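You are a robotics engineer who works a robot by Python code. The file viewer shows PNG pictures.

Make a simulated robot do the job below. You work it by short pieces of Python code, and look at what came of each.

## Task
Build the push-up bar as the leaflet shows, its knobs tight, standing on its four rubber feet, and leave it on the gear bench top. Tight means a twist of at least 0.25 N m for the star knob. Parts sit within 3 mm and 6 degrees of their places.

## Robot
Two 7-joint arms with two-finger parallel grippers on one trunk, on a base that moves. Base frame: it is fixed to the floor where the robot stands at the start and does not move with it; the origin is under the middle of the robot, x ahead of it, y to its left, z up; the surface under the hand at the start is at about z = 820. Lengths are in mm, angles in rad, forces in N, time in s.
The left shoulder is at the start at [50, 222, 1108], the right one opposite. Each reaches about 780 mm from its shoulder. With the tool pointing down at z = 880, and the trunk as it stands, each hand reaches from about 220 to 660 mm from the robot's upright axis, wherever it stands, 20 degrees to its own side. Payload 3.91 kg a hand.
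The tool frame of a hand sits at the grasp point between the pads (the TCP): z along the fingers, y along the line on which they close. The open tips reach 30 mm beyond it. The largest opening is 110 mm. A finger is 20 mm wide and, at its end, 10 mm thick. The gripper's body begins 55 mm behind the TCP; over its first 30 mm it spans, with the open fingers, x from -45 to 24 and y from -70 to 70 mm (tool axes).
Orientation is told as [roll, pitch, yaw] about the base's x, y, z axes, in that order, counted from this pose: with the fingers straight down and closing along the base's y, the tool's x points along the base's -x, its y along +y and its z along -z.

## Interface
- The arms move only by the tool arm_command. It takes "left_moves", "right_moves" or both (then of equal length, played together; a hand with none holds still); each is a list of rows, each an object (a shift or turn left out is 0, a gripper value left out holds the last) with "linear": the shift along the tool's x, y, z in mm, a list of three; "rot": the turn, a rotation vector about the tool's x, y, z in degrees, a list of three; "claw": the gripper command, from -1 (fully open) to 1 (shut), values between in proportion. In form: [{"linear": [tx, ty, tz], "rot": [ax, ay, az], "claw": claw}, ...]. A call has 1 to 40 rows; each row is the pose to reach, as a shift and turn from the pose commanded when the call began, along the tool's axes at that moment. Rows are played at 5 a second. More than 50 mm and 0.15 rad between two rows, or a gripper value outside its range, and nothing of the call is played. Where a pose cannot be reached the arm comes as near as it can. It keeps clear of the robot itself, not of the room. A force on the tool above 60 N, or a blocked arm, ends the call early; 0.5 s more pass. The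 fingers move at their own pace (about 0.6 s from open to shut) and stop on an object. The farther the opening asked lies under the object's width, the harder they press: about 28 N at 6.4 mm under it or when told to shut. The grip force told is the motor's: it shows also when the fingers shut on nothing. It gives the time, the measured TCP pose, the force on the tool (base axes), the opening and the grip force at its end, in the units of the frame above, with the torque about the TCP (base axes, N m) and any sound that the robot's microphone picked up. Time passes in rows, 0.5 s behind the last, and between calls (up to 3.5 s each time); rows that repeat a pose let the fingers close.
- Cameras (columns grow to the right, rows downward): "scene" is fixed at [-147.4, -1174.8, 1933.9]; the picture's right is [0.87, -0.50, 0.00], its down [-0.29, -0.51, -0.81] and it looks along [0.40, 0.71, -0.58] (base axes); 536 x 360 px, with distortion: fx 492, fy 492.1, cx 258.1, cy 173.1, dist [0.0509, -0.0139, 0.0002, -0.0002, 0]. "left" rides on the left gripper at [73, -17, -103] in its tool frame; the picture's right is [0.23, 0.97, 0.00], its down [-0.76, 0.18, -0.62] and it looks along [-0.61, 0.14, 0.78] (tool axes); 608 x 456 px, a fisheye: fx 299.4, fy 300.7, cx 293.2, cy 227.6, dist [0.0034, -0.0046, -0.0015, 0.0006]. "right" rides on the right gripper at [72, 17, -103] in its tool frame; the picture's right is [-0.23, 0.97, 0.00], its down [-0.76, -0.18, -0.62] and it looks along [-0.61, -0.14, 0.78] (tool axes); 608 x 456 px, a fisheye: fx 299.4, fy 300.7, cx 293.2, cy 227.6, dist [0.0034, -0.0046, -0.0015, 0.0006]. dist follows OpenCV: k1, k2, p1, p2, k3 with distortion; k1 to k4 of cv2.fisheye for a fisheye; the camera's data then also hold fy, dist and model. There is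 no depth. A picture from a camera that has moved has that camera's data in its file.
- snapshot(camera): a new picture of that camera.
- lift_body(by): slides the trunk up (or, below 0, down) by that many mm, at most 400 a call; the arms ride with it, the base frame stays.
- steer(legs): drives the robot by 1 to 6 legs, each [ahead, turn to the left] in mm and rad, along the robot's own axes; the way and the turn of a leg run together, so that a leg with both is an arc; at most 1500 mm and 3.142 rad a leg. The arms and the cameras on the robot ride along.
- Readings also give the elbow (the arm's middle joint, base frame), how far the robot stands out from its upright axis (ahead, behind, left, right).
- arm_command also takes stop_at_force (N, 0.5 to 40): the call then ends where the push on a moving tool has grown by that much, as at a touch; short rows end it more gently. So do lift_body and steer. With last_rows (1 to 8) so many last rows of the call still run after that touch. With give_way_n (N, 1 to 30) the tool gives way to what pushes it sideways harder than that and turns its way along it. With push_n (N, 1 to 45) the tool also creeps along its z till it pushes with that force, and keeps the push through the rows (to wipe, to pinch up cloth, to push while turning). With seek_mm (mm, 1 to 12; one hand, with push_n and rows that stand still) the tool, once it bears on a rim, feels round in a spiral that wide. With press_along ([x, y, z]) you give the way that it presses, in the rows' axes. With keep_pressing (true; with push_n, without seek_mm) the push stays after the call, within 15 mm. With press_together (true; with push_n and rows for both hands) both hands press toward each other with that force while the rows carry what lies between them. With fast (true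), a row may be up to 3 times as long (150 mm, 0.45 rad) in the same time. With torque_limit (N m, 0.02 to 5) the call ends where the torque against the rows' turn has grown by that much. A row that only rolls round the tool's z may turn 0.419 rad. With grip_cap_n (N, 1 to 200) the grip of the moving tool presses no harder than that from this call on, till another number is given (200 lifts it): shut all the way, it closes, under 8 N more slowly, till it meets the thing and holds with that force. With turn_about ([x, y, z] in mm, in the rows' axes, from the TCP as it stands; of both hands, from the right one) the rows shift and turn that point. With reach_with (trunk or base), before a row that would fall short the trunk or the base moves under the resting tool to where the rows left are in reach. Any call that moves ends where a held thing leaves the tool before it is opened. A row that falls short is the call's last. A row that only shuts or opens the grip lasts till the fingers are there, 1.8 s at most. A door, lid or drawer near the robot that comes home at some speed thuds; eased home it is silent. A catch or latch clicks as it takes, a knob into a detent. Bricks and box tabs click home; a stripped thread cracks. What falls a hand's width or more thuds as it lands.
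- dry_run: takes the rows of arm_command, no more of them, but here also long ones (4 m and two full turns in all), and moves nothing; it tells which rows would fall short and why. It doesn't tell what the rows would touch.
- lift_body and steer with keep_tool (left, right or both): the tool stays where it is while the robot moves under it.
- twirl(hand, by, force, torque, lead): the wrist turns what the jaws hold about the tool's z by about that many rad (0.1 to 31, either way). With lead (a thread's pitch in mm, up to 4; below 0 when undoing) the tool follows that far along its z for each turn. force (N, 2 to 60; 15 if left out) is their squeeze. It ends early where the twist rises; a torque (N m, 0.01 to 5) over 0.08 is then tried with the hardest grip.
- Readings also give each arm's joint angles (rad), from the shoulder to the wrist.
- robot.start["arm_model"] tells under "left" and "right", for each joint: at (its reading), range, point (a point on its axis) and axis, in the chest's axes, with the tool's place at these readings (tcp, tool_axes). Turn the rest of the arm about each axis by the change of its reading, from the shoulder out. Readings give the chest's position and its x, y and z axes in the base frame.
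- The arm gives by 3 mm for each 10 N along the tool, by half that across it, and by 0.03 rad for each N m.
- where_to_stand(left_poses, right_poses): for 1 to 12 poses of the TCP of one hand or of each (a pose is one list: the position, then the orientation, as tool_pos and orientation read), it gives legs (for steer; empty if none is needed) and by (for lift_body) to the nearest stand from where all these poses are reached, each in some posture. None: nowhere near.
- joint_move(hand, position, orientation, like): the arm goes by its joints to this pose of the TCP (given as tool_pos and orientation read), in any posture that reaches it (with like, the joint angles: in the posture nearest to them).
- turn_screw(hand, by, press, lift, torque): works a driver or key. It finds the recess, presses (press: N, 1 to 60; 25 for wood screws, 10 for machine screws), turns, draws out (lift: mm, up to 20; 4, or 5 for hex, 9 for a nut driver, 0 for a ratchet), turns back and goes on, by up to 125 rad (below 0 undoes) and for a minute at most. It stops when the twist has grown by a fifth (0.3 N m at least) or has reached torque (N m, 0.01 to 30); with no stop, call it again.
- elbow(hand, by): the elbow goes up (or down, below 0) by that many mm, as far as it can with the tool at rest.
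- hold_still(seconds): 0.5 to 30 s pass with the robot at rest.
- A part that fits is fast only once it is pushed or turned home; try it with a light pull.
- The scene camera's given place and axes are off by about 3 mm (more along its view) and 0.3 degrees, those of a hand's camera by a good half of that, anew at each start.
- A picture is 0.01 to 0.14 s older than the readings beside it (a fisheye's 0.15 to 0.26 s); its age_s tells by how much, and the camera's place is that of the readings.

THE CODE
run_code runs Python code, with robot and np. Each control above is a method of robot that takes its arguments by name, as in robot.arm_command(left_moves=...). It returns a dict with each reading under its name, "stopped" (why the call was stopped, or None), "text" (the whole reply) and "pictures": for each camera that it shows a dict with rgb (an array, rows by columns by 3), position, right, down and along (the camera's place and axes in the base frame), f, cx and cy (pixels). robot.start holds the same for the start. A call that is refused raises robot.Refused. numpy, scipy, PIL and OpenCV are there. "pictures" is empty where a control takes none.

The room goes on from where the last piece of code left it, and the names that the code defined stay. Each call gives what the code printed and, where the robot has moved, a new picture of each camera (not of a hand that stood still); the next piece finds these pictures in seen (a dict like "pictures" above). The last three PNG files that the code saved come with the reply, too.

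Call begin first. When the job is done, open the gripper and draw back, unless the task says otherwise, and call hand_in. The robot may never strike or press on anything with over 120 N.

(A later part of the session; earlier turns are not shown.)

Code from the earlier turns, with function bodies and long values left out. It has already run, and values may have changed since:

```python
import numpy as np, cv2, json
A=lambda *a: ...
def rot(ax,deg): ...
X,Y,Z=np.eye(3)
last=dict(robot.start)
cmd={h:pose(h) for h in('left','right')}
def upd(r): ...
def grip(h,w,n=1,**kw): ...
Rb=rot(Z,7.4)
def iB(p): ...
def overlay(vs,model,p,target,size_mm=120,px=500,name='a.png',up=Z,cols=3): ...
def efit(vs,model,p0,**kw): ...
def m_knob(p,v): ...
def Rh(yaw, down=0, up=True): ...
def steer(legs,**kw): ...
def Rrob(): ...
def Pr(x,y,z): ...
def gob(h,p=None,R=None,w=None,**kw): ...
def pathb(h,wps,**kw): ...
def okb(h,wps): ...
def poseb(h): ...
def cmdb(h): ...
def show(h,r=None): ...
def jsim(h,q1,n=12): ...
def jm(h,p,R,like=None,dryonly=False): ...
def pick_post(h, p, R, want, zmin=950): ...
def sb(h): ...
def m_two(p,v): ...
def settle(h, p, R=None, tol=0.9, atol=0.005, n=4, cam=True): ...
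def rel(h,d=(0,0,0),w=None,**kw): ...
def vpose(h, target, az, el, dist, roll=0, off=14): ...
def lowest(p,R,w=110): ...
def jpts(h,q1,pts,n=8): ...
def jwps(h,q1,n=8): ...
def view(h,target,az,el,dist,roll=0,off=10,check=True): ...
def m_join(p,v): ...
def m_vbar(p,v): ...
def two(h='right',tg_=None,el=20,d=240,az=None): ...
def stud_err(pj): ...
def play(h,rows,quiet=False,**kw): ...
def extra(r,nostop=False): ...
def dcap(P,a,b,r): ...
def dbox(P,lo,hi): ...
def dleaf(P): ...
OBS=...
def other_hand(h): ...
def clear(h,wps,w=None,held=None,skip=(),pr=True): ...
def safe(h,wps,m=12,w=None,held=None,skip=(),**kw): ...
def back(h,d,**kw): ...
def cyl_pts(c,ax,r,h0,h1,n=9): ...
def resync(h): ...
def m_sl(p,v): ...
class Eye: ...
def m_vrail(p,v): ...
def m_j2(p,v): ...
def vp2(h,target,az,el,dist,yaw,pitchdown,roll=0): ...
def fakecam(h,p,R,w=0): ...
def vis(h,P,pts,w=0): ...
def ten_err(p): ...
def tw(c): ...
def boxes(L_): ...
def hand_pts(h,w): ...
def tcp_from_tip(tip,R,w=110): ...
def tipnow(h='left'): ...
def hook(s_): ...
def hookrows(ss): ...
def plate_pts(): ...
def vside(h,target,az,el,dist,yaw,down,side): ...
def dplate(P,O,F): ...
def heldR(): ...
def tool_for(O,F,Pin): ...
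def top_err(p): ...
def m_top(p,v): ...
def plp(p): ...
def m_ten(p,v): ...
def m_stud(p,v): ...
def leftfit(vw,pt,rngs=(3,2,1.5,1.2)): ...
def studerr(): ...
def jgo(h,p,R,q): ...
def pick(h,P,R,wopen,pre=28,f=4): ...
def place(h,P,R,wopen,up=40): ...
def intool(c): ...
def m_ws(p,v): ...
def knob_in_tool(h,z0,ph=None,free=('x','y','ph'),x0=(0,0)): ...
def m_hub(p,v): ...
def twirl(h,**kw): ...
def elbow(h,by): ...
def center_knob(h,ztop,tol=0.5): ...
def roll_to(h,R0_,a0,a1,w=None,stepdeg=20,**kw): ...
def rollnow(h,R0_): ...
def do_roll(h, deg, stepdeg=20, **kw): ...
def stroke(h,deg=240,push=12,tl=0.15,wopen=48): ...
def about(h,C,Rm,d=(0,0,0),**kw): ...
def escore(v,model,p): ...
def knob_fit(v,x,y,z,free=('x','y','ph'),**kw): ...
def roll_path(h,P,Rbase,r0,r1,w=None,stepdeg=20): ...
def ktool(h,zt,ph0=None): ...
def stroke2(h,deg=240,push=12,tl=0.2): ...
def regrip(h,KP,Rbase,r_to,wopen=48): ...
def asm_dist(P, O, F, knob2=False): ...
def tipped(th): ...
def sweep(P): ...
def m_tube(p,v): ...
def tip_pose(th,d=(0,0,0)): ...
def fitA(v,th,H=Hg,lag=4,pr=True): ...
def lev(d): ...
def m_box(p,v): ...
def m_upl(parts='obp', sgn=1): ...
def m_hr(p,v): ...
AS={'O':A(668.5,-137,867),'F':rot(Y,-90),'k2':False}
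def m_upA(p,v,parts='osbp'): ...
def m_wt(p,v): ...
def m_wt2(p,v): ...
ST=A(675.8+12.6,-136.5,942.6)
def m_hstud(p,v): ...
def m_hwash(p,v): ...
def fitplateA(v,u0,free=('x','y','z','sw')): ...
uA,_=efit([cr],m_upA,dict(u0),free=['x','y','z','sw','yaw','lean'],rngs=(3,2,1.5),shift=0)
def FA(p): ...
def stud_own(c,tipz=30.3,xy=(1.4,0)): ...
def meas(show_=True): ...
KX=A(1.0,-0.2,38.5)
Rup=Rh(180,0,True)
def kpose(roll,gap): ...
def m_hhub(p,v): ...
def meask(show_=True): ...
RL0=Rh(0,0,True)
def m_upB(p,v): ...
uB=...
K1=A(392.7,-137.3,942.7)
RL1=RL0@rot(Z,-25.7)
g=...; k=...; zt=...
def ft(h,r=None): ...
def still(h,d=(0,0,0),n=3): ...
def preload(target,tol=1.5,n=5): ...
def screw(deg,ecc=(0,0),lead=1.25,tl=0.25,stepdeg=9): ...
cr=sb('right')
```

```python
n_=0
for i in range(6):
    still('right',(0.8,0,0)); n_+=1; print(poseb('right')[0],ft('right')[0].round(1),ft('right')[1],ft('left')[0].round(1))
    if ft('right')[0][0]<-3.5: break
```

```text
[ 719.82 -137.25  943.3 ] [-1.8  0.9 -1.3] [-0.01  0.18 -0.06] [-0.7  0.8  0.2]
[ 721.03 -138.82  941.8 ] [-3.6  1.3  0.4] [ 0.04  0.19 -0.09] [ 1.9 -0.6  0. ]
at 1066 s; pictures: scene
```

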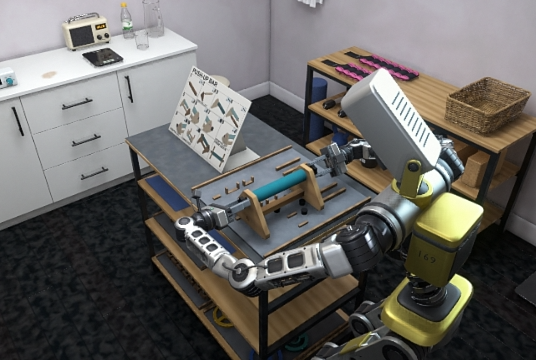

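```python
for i in range(2):
    still('right',(0.8,0,0)); print(poseb('right')[0],ft('right')[0].round(1),ft('right')[1],ft('left')[0].round(1))
    if ft('right')[0][0]<-5: break
assert ft('right')[0][0]<-3.5
preload(0,tol=1.0)
def rollof(h,Rbase):
    M=Rbase.T@cmdb(h)[1]; return np.degrees(np.arctan2(M[1,0],M[0,0]))
grip('right',39,quiet=True); grip('right',48,quiet=True)
p,R=cmdb('right'); C=p+R@A(1.0,-0.2,0); ro=rollof('right',Rup); print(C,ro)
roll_path('right',C,Rup,ro,ro-180); show('right'); show('left')
c=sb('right'); g=intool(c); k=knob_fit(g,0,0,15.8); print(stud_own(c,KX[2],(0,0))[0])
overlay([g],m_knob,k,A(0,0,16),100,500,up=X,name='a.png')
```

```text
[ 721.11 -138.93  941.9 ] [-4.6  0.7 -0.8] [ 0.06  0.19 -0.13] [3.5 0.3 0.2]
[ 721.19 -139.14  941.9 ] [-4.8  1.4 -1.5] [ 0.04  0.16 -0.17] [3.7 0.3 0.4]
  preload [0.2 0.8 0.6] [ 2.1 -0.5 -0.5]
[ 719.53 -138.29  942.03] 131.0
r pos [ 719.57 -135.3   941.  ] F [-1.1 -0.1  0. ] T [ 0.01 -0.    0.03] w 47.5 g 0.0 elb [1020. -401.  909.] q [ 0.3  0.8 -0.3  1.6 -0.8  1.1 -2.3]
l pos [ 379.53 -136.92  943.2 ] F [ 0.8 -1.3 -0.1] T [-0.04  0.02 -0.06] w 34.8 g 28.1 elb [ 215. -425.  970.] q [ 0.9  0.6 -0.8  0.9  2.5 -1.6  2. ]
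  knob x 1.34 y -0.66 z 15.80 ph 0.5 score 6.60
[ 5.65 -0.38  0.69]
at 1073 s; pictures: scene, right, a.png
```

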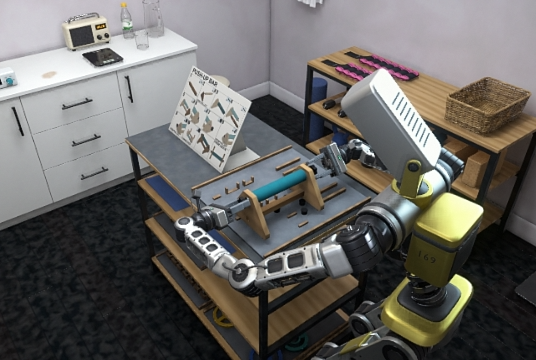

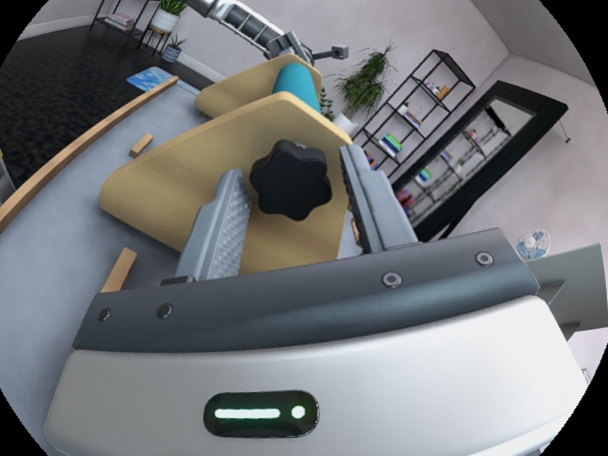

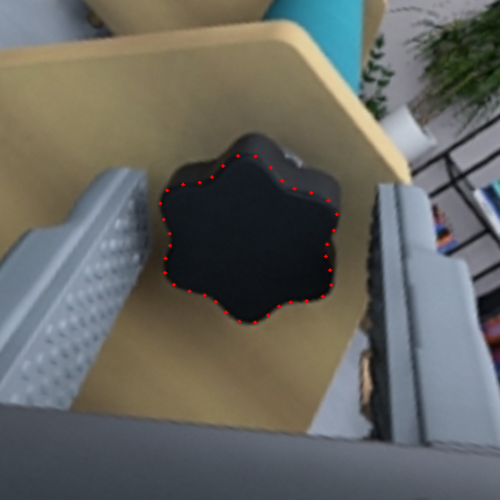

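```python
def kstroke(tl=0.15,zt=15.8):
    for it in range(2):
        c=sb('right'); g=intool(c); k=knob_fit(g,0,0,zt)
        if abs(k['x'])<1.0 and abs(k['y'])<0.8 and abs(k['ph'])<2: break
        p,R=cmdb('right'); gob('right',p+R@A(k['x']*0.6,k['y']*0.6,0),R@rot(Z,k['ph']*0.8),quiet=True)
    print('   depth',stud_own(c,KX[2],(0,0))[0].round(1))
    grip('right',0,2,quiet=True); p0=cmdb('right')[0].copy(); ro=rollof('right',Rup)
    for i in range(2):
        r=screw(90,(0,0),tl=tl,stepdeg=10)
        if r['stopped']: return r
    grip('right',47,quiet=True)
    roll_path('right',cmdb('right')[0].copy(),Rup,ro+180,ro)
    return r
for i in range(4):
    r=kstroke()
    if r['stopped']: print(r['stopped']); break
```

```text
knob x 1.43 y -0.55 z 15.80 ph 0.3 score 6.87
  knob x 0.63 y 0.45 z 15.80 ph -0.0 score 7.02
   depth [5.3 1.  0.8]
roll 41 pos [ 720.52 -138.05  941.8 ] R [ 1.2  0.5 -0.7] [0.   0.32 0.04] L [-0.6 -1.1 -0.2] [-0.02  0.04 -0.07] w 34.8
roll 131 pos [ 719.99 -136.67  942.6 ] R [-1.   1.2 -0.7] [-0.03  0.32 -0.23] L [-0.9 -1.5 -0.1] [-0.02 -0.08 -0.07] w 34.7
  knob x -0.47 y 1.31 z 15.80 ph -0.4 score 6.81
  knob x 0.93 y -0.36 z 15.80 ph 0.1 score 7.03
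   depth [ 5.1  0.  -0.1]
roll 41 pos [ 719.15 -137.77  943.5 ] R [2.5 0.3 0.1] [0.03 0.08 0.04] L [-2.3 -0.1 -0.4] [-0.01 -0.02 -0.02] w 34.6
roll 131 pos [ 719.32 -137.99  943.6 ] R [ 0.9  0.2 -0.3] [ 0.02  0.24 -0.04] L [-1.6  0.3  1. ] [ 0.01 -0.12 -0.04] w 34.6
  knob x -1.18 y -0.37 z 15.80 ph -0.1 score 6.29
  knob x -1.10 y -0.35 z 15.80 ph 0.4 score 6.45
   depth [ 7.9  0.4 -0.1]
roll 41 pos [ 717.36 -136.73  942.1 ] R [-1.7 -0.5 -0.2] [-0.04  0.18  0.25] L [1.7 0.4 0.3] [ 0.    0.   -0.01] w 34.8
roll 131 pos [ 716.49 -138.03  942.5 ] R [-0.7 -0.3  3. ] [-0.    0.27  0.03] L [ 0.3 -0.   0. ] [-0.    0.05  0.08] w 34.8
  knob x 0.43 y 0.22 z 15.80 ph 0.0 score 6.85
   depth [ 7.9 -0.4  0.9]
roll 41 pos [ 715.29 -137.97  942.1 ] R [ 0.8 -0.6  2.4] [ 0.01  0.1  -0.03] L [0.2 1.3 0.1] [-0.04  0.01 -0.01] w 34.8
roll 131 pos [ 718.07 -137.53  941.7 ] R [0.1 0.5 2.3] [0.09 0.13 0.01] L [-0.3  0.2  0.1] [-0.05  0.03  0.03] w 34.8
at 1115 s; pictures: scene
```

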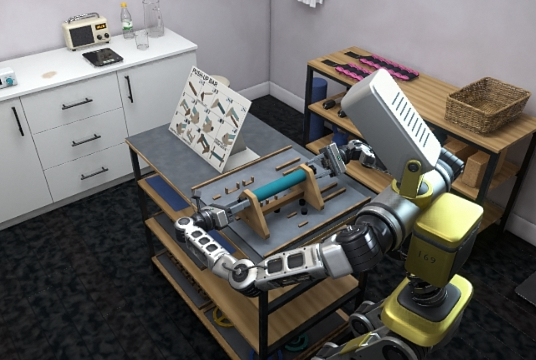

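```python
Rup=rot(Y,0.35)@Rh(180,0,True)
ro=rollof('right',Rup); gob('right',cmdb('right')[0],Rup@rot(Z,ro),quiet=True)
for i in range(5):
    r=kstroke()
    if r['stopped']: print(r['stopped']); break
cr=sb('right'); overlay([cr],None,None,ST,100,600)
```

```text
knob x 1.81 y -0.85 z 15.80 ph 0.2 score 6.89
  knob x 0.94 y 0.05 z 15.80 ph 0.0 score 6.76
   depth [ 7.7 -0.6  0.5]
roll 41 pos [ 717.25 -136.82  941.9 ] R [0.5 0.3 0.8] [-0.02 -0.06  0.  ] L [-0.6 -0.2  0.3] [-0.02 -0.01  0.  ] w 34.4
roll 132 pos [ 717.59 -138.07  942.5 ] R [0.7 0.6 0.3] [-0.04  0.15  0.02] L [-1.   0.4  0. ] [-0.02 -0.01 -0.07] w 34.4
  knob x 0.58 y -0.19 z 15.80 ph -0.1 score 6.67
   depth [8.7 0.1 0.3]
roll 42 pos [ 717.12 -137.81  942.2 ] R [0.6 0.6 0.1] [-0.03  0.06  0.04] L [ 0.1 -0.1  0.5] [ 0.02 -0.01 -0.05] w 34.7
roll 132 pos [ 717.21 -137.92  942.1 ] R [-2.3  0.8  0.2] [-0.03  0.13 -0.09] L [ 1.6 -0.4  0.2] [-0.    0.04  0.  ] w 34.7
  knob x -0.39 y 0.45 z 15.80 ph -0.4 score 6.66
   depth [9.5 0.4 0.6]
roll 41 pos [ 715.39 -137.18  941.9 ] R [-0.1 -0.6 -0.4] [-0.01  0.09  0.02] L [-0.  -0.2 -0.7] [-0.02  0.04 -0.02] w 34.5
  [err=1.1 ae=0.560]
  >> stopped in row 7 (right hand): the torque grew by the amount asked; the commanded pose is now the measured one
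roll 99 pos [ 715.7  -137.93  941.5 ] R [-0.3  1.   0.7] [-0.07 -0.    0.01] L [-0.2 -0.6  0.7] [0.06 0.04 0.  ] w 34.5
stopped in row 7 (right hand): the torque grew by the amount asked; the commanded pose is now the measured one
at 1143 s; pictures: scene, right, a.png
```

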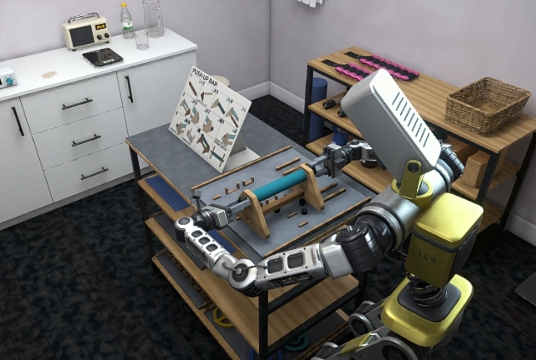

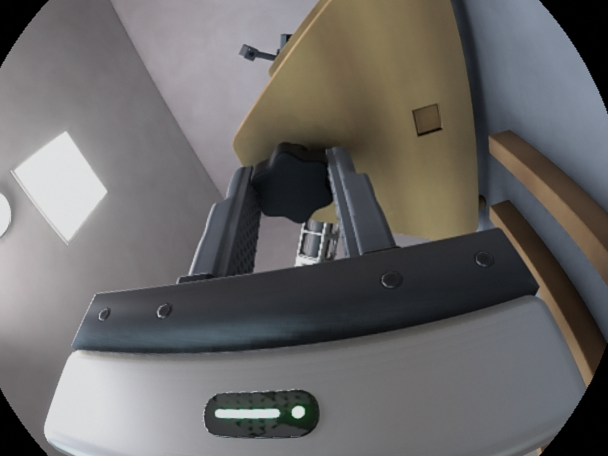

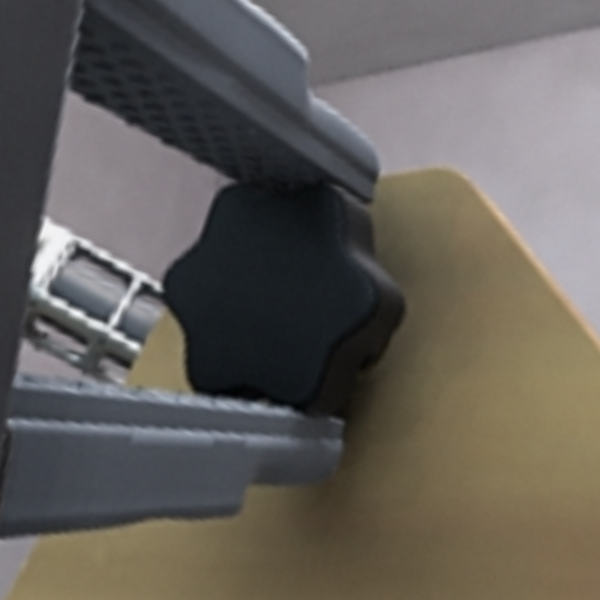

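```python
def tighten(target=0.42,step=2.0,n=15,romax=133):
    for i in range(n):
        p,R=cmd['right']; Rn_=R@rot(Z,step)
        r=play('right',[(p,R@rot(Z,step/2),None)]+[(p,Rn_,None)]*3,quiet=True)
        M=Rup.T@poseb('right')[1]; ro=np.degrees(np.arctan2(M[1,0],M[0,0])); M2=RL0.T@poseb('left')[1]
        print('roll %.1f (left %.1f)'%(ro,np.degrees(np.arctan2(M2[1,0],M2[0,0]))),'R',ft('right')[0].round(1),ft('right')[1],'L',ft('left')[0].round(1),ft('left')[1],'w',last['right_grip_width'],last['left_grip_width'])
        if r['stopped'] or ft('right')[1][0]>target or ro>romax: break
tighten()
```

```text
roll 100.7 (left -25.7) R [0.1 0.1 0. ] [0.11 0.07 0.02] L [-0.6 -0.5 -0.1] [-0.03 -0.05 -0.01] w 34.5 34.8
roll 102.6 (left -25.7) R [ 0.5 -1.3  1. ] [0.13 0.06 0.03] L [-0.5  1.  -0.4] [-0.05 -0.   -0.03] w 34.5 34.8
roll 104.6 (left -25.7) R [ 0.3 -0.   0.8] [0.12 0.08 0.06] L [-0.9  0.8 -0.7] [-0.02 -0.04  0.01] w 34.5 34.8
roll 106.6 (left -25.7) R [ 0.4 -0.1 -0.6] [ 0.11  0.09 -0.01] L [-0.9 -0.8 -0.2] [-0.01 -0.02 -0.03] w 34.5 34.8
roll 108.7 (left -25.7) R [ 0.1 -0.5 -0.6] [ 0.12  0.13 -0.02] L [-0.3  0.3 -0.2] [-0.05 -0.02  0.  ] w 34.5 34.8
roll 110.5 (left -25.7) R [-1.6  1.2  0.1] [ 0.1   0.07 -0.01] L [0.3 0.2 0.4] [-0.03  0.   -0.04] w 34.5 34.8
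roll 112.5 (left -25.7) R [-0.1  0.1 -0.8] [0.11 0.11 0.  ] L [-0.2  1.2 -0.2] [-0.02 -0.01 -0.03] w 34.5 34.8
roll 114.6 (left -25.8) R [-0.8 -0.2 -0.5] [ 0.08  0.07 -0.02] L [ 0.3  0.5 -0.1] [-0.08 -0.06 -0.05] w 34.5 34.8
roll 116.6 (left -25.8) R [ 0.3 -0.2  0.6] [ 0.12 -0.1  -0.02] L [ 0.9  0.4 -0.1] [-0.1  -0.06 -0.04] w 34.5 34.8
roll 118.6 (left -25.8) R [1.3 0.4 0.1] [0.14 0.13 0.01] L [-0.  -0.3  0.3] [-0.   -0.02 -0.08] w 34.5 34.8
roll 120.7 (left -25.9) R [ 0.9 -0.  -0.1] [0.14 0.1  0.04] L [ 0.1 -0.8  0.5] [-0.08 -0.03 -0.02] w 34.5 34.8
roll 122.7 (left -25.9) R [ 0.1 -1.3  0.1] [ 0.11 -0.07 -0.05] L [-0.  -0.8  0.7] [-0.07 -0.03  0.01] w 34.5 34.8
roll 124.7 (left -25.8) R [1.2 0.2 0. ] [ 0.12  0.04 -0.03] L [-0.9  1.1 -0.7] [-0.04 -0.03 -0.07] w 34.5 34.8
roll 126.6 (left -25.8) R [1.2 0.2 0.2] [0.1  0.05 0.04] L [-0.6 -0.5 -0.3] [-0.09  0.01  0.  ] w 34.5 34.8
roll 128.6 (left -25.8) R [1.4 1.  1. ] [ 0.17 -0.1   0.01] L [-0.3  0.6  0.1] [-0.06 -0.01 -0.03] w 34.5 34.8
at 1156 s; pictures: scene, right
```

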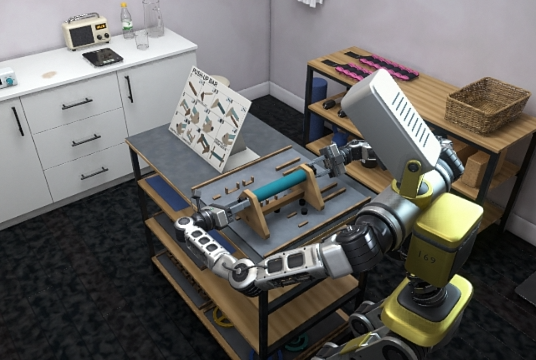

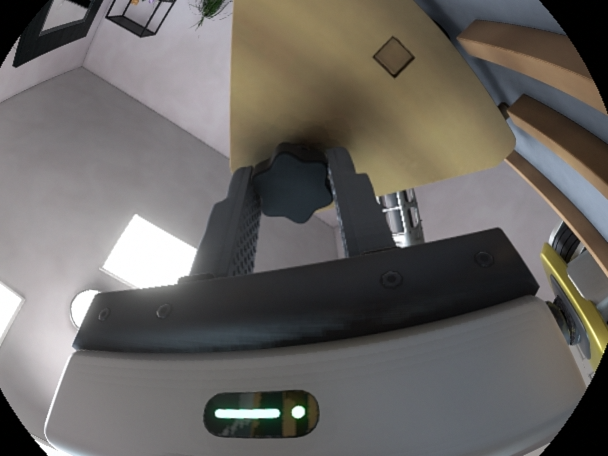

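```python
def regripR(back_=180):
    ro=rollof('right',Rup); grip('right',39,quiet=True); grip('right',47,quiet=True)
    roll_path('right',cmdb('right')[0].copy(),Rup,ro,ro-back_)
    for it in range(3):
        c=sb('right'); g=intool(c); k=knob_fit(g,0,0,15.8)
        if abs(k['x'])<1.0 and abs(k['y'])<0.8 and abs(k['ph'])<2: break
        p,R=cmdb('right'); gob('right',p+R@A(k['x']*0.6,k['y']*0.6,0),R@rot(Z,k['ph']*0.8),quiet=True)
    print('   depth',stud_own(c,KX[2],(0,0))[0].round(1)); grip('right',0,2,quiet=True)
regripR()
tighten(target=0.25,step=5,n=20)
```

```text
knob x 0.65 y -0.94 z 15.80 ph -0.2 score 6.69
  knob x 0.65 y -0.95 z 15.80 ph -0.1 score 6.53
  knob x -0.19 y -0.01 z 15.80 ph -0.3 score 6.77
   depth [ 8.9  0.7 -0.3]
roll -46.6 (left -25.7) R [0.6 0.  0.9] [ 0.11 -0.03  0.01] L [0.  0.1 0. ] [-0.   -0.02 -0.02] w 34.6 34.8
roll -41.6 (left -25.7) R [1.1 2.3 2.9] [0.1  0.03 0.  ] L [0. 0. 0.] [-0.06  0.02 -0.03] w 34.7 34.8
roll -36.8 (left -25.7) R [1.3 2.  2.8] [0.13 0.08 0.02] L [-0.5  1.6 -0.4] [-0.01  0.02 -0.05] w 34.7 34.8
roll -31.8 (left -25.8) R [2.3 2.1 2.2] [ 0.17  0.04 -0.01] L [-1.5 -0.2  0.9] [-0.07  0.05 -0.05] w 34.7 34.8
roll -26.9 (left -25.8) R [ 1.8 -0.7  2.5] [ 0.16  0.03 -0.02] L [-1.3 -0.3 -0.1] [-0.03  0.03 -0.01] w 34.6 34.8
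roll -21.9 (left -25.8) R [1.1 2.3 2.5] [ 0.15  0.06 -0.02] L [-1.5 -0.5  0.3] [-0.08 -0.01 -0.05] w 34.7 34.8
roll -16.8 (left -25.8) R [1.7 0.9 3.2] [ 0.27  0.   -0.26] L [-0.7 -1.1  0. ] [-0.07 -0.   -0.03] w 34.7 34.8
at 1170 s; pictures: scene, right
```

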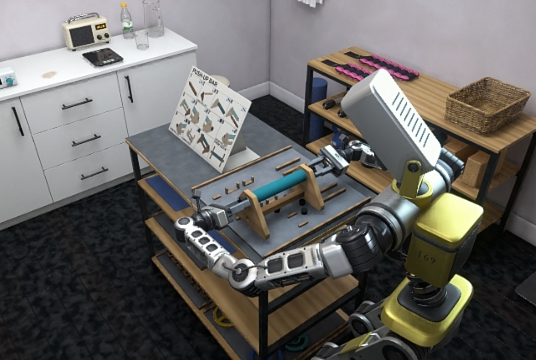

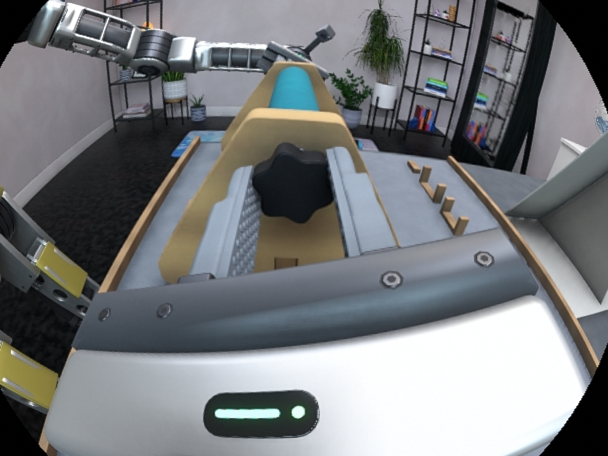

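```python
still('right',(0,0,0.5))
tighten(target=0.44,step=3,n=20)
```

```text
roll -13.9 (left -25.8) R [1.8 0.6 3.1] [ 0.3  -0.02 -0.25] L [-1.1 -0.5 -0.3] [-0.04 -0.   -0.06] w 34.7 34.8
roll -10.5 (left -25.8) R [ 1.6 -1.   0.6] [ 0.19  0.11 -0.28] L [-1.5 -1.2  0. ] [-0.06  0.03 -0.05] w 34.7 34.8
roll -8.1 (left -25.8) R [2.5 0.8 3.9] [ 0.25  0.03 -0.26] L [-0.5 -0.3 -0.4] [-0.09  0.   -0.03] w 34.7 34.8
roll -4.7 (left -25.8) R [2.3 1.  2.7] [ 0.19  0.14 -0.25] L [-0.7 -2.   0. ] [-0.09 -0.01 -0.08] w 34.7 34.8
roll -1.8 (left -25.8) R [ 0.5 -0.4  3.1] [ 0.3  -0.05 -0.31] L [ 0.1 -0.9 -0.9] [-0.07  0.01 -0.07] w 34.7 34.8
roll 1.2 (left -25.8) R [1.9 0.5 2.4] [ 0.18  0.13 -0.22] L [-1.2 -0.6  0.5] [-0.07 -0.01 -0.04] w 34.7 34.8
roll 4.1 (left -25.8) R [2.2 0.3 5.7] [ 0.19  0.06 -0.25] L [-0.5 -0.1 -0.6] [-0.08  0.01 -0.05] w 34.7 34.8
roll 7.3 (left -25.8) R [0.9 3.3 2.7] [ 0.18  0.12 -0.27] L [ 0.4 -0.2  0.4] [-0.04 -0.   -0.05] w 34.7 34.8
roll 10.3 (left -25.8) R [0.2 3.7 1.7] [ 0.18  0.12 -0.28] L [-0.8 -1.3  0.3] [-0.07  0.05 -0.09] w 34.7 34.8
roll 13.2 (left -25.8) R [ 0.5 -0.9  1. ] [ 0.31  0.02 -0.31] L [ 0.  -1.3 -0.4] [-0.09  0.   -0.05] w 34.7 34.8
roll 16.3 (left -25.8) R [ 1.   1.7 -0.3] [ 0.16  0.09 -0.27] L [-0.3 -1.3 -0.1] [-0.07 -0.   -0.11] w 34.7 34.8
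roll 19.5 (left -25.8) R [1.2 0.7 0. ] [ 0.22  0.01 -0.26] L [-1.2 -1.3 -0.3] [-0.08 -0.01 -0.07] w 34.7 34.8
roll 22.3 (left -25.8) R [1.4 1.8 0.8] [ 0.23 -0.06 -0.27] L [-0.5 -2.2  0.8] [-0.07  0.01 -0.07] w 34.7 34.8
roll 25.1 (left -25.8) R [ 1.1  1.1 -0.4] [ 0.22  0.1  -0.22] L [-1.2 -1.3  0.1] [-0.12 -0.02 -0.09] w 34.7 34.8
roll 28.4 (left -25.8) R [ 2.3  1.5 -0.9] [ 0.2   0.01 -0.28] L [-0.3 -1.2  0.3] [-0.1  -0.04 -0.09] w 34.7 34.8
roll 31.1 (left -25.8) R [-1.8  1.2  2.9] [ 0.23  0.12 -0.29] L [-0.  -0.9  0. ] [-0.08 -0.01 -0.06] w 34.7 34.8
roll 34.1 (left -25.8) R [-1.7  3.5  2.5] [ 0.23 -0.03 -0.22] L [-0.4 -0.9  0.1] [-0.04 -0.   -0.09] w 34.7 34.8
roll 37.1 (left -25.8) R [ 0.1 -0.1  2.4] [ 0.26 -0.06 -0.26] L [-0.3 -0.6  0.1] [-0.08  0.   -0.08] w 34.7 34.8
roll 39.7 (left -25.9) R [1.3 0.4 0.5] [ 0.65 -0.07 -0.2 ] L [-1.  -0.8 -0.4] [-0.1  -0.02 -0.08] w 34.7 34.8
at 1188 s; pictures: scene, right
```

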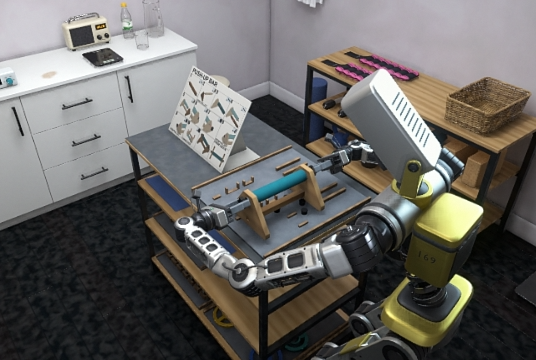

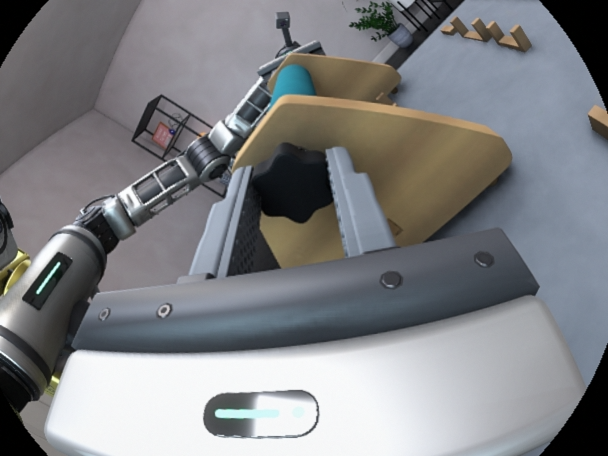

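```python
for i in range(2):
    r=upd(robot.hold_still(seconds=0.6)); extra(r); print('R',ft('right')[0].round(1),ft('right')[1],'L',ft('left')[0].round(1),ft('left')[1])
cl=sb('left'); cr=sb('right')
uA2,_=efit([cr],m_upA,dict(uA),free=['x','y','z','sw','yaw','lean'],rngs=(3,2,1.5),shift=0)
uB2,_=efit([cl],m_upA,dict(uB),free=['x','y','z','sw','yaw','lean'],rngs=(3,2,1.5),shift=0)
overlay([cr],m_upA,uA2,A(675,-137,910),220,600,name='a.png')
```

```text
R [0.8 2.3 0.4] [ 0.55 -0.01 -0.24] L [-0.6 -0.5 -0.5] [-0.22 -0.   -0.11]
R [ 0.8  1.9 -0.4] [ 0.53 -0.04 -0.25] L [-1.2 -0.7 -0.5] [-0.23  0.02 -0.08]
x=656.27(0.61) y=-134.63(0.34) z=867.68(0.20) sw=-0.33(0.17) yaw=-0.24(0.71) lean=1.36(0.35) | n [32] med 0.08 dv 0.0
x=418.89(0.95) y=-138.29(0.08) z=866.51(0.30) sw=-0.33(0.15) yaw=0.17(0.47) lean=-1.01(0.33) | n [43] med 0.12 dv 0.0
at 1190 s; pictures: scene, a.png
```

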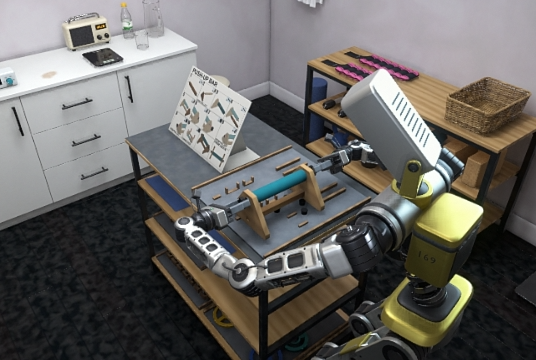

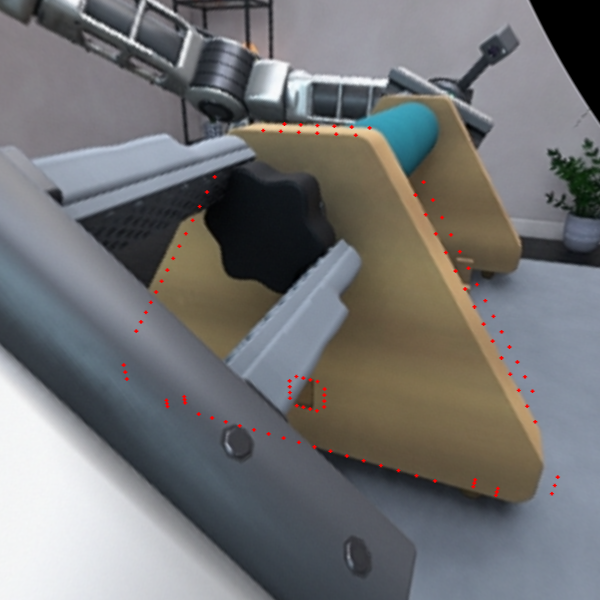

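```python
def fit_multi(v,u0,free=('x','y','z','sw','yaw','lean'),parts='osbp'):
    o=[]; mdl=lambda p,vv:m_upA(p,vv,parts)
    for sw in (-4,-2,0,2,4):
        for dy in (-3,0,3):
            p=dict(u0); p['sw']=sw; p['y']=u0['y']+dy+76.3*np.sin(np.radians(sw))
            u,_=efit([v],mdl,p,free=list(free),rngs=(4,3,2,1.5),shift=0,verbose=False); o.append((escore(v,mdl,u),u))
    s_,u=max(o,key=lambda a:a[0]); O,F=FA(u); print('  ',{k:round(float(u[k]),2) for k in u},'hole',O+F@A(76.3,0,0),'score %.1f'%s_); return u
uA2=fit_multi(cr,uA); uB2=fit_multi(cl,uB)
overlay([cr],m_upA,uA2,A(675,-137,910),220,600,name='a.png'); overlay([cl],m_upA,uB2,A(420,-137,910),220,600,name='b.png')
```

```text
{'x': 655.55, 'y': -139.6, 'z': 867.54, 'yaw': -0.99, 'sw': -0.24, 'lean': 1.2} hole [ 657.16 -139.31  943.82] score 6.2
   {'x': 419.11, 'y': -138.29, 'z': 866.42, 'yaw': 0.26, 'sw': -0.3, 'lean': -0.91} hole [ 417.89 -137.9   942.71] score 5.4
at 1190 s; pictures: a.png, b.png
```

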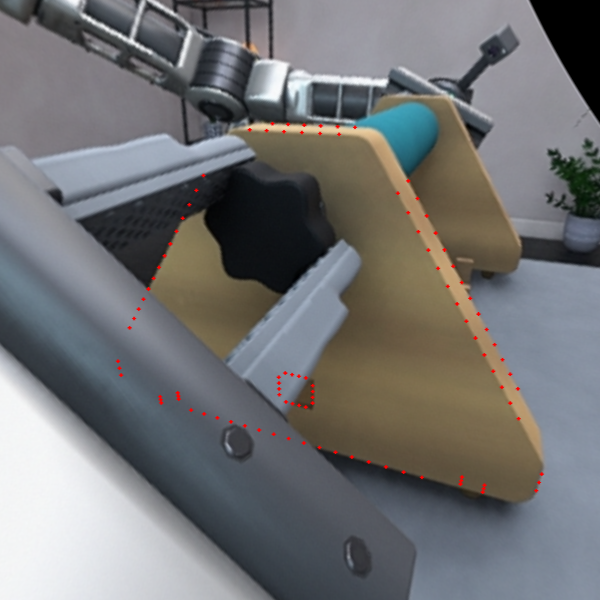

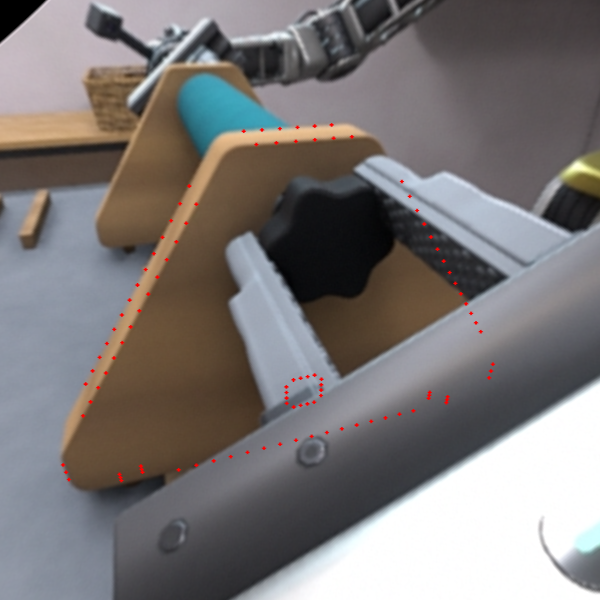

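```python
p,R=cmd['right']; play('right',[(p,R@rot(Z,-0.7),None)]*3,quiet=True); print('R',ft('right')[1],'L',ft('left')[1])
for i in range(12):
    p,R=cmd['left']; r=play('left',[(p,R@rot(Z,0.6),None)]*4,quiet=True)
    M=Rup.T@poseb('right')[1]; ro=np.degrees(np.arctan2(M[1,0],M[0,0])); M2=RL0.T@poseb('left')[1]
    print('roll %.1f (left %.1f)'%(ro,np.degrees(np.arctan2(M2[1,0],M2[0,0]))),'R',ft('right')[0].round(1),ft('right')[1],'L',ft('left')[0].round(1),ft('left')[1])
    if r['stopped'] or ft('left')[1][0]<-0.46 or ft('right')[1][0]>0.7: break
r=upd(robot.hold_still(seconds=1)); extra(r); print('R',ft('right')[1],'L',ft('left')[1])
```

```text
R [ 0.07 -0.07 -0.04] L [-0.27 -0.04 -0.18]
roll 39.7 (left -25.9) R [1.9 2.4 2.4] [ 0.11 -0.06 -0.05] L [-0.4  0.6  0.1] [-0.49  0.04  0.01]
R [ 0.17 -0.05 -0.06] L [-0.42  0.08 -0.05]
at 1192 s; pictures: scene
```

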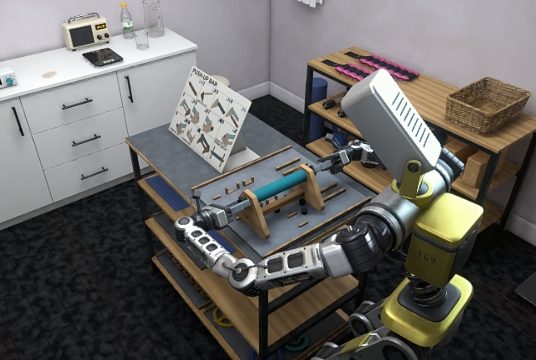

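```python
p,R=cmd['left']; play('left',[(p,R@rot(Z,-0.8),None)]*3,quiet=True); print('R',ft('right')[1],'L',ft('left')[1])
grip('right',39,quiet=True); grip('right',52,quiet=True); grip('left',39,quiet=True); grip('left',52,quiet=True)
rel('right',(60,0,0),step=6); rel('left',(-55,0,0),step=6)
AS['k2']=True; OBS.pop('washer',None)
ro=rollof('right',Rup); roll_path('right',cmdb('right')[0].copy(),Rup,ro,60)
cl=sb('left'); cr=sb('right')
uA2=fit_multi(cr,uA2); uB2=fit_multi(cl,uB2)
overlay([cr],m_upA,uA2,A(675,-137,910),220,600,name='a.png'); overlay([cl],m_upA,uB2,A(420,-137,910),220,600,name='b.png')
```

```text
R [ 0.19 -0.04 -0.04] L [-0.14  0.03 -0.21]
r pos [ 776.04 -139.92  941.2 ] F [ 0.3 -0.   0. ] T [-0.   -0.01  0.  ] w 51.8 g 0.0 elb [1067. -406.  970.] q [ 0.4  1.  -0.5  1.6 -0.4  1.2 -1. ]
l pos [ 324.63 -136.45  944.  ] F [-0.6  1.   0.7] T [ 0.01  0.01 -0.02] w 51.8 g 0.0 elb [ 216. -406.  988.] q [ 1.   0.5 -0.8  0.6  2.5 -1.8  1.9]
   {'x': 656.47, 'y': -140.69, 'z': 867.27, 'yaw': -0.72, 'sw': -0.32, 'lean': 1.89} hole [ 659.   -140.3   943.53] score 7.7
   {'x': 419.69, 'y': -138.62, 'z': 866.46, 'yaw': 0.66, 'sw': -0.09, 'lean': -0.09} hole [ 419.56 -138.5   942.76] score 6.1
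at 1202 s; pictures: scene, right, left, a.png, b.png
```

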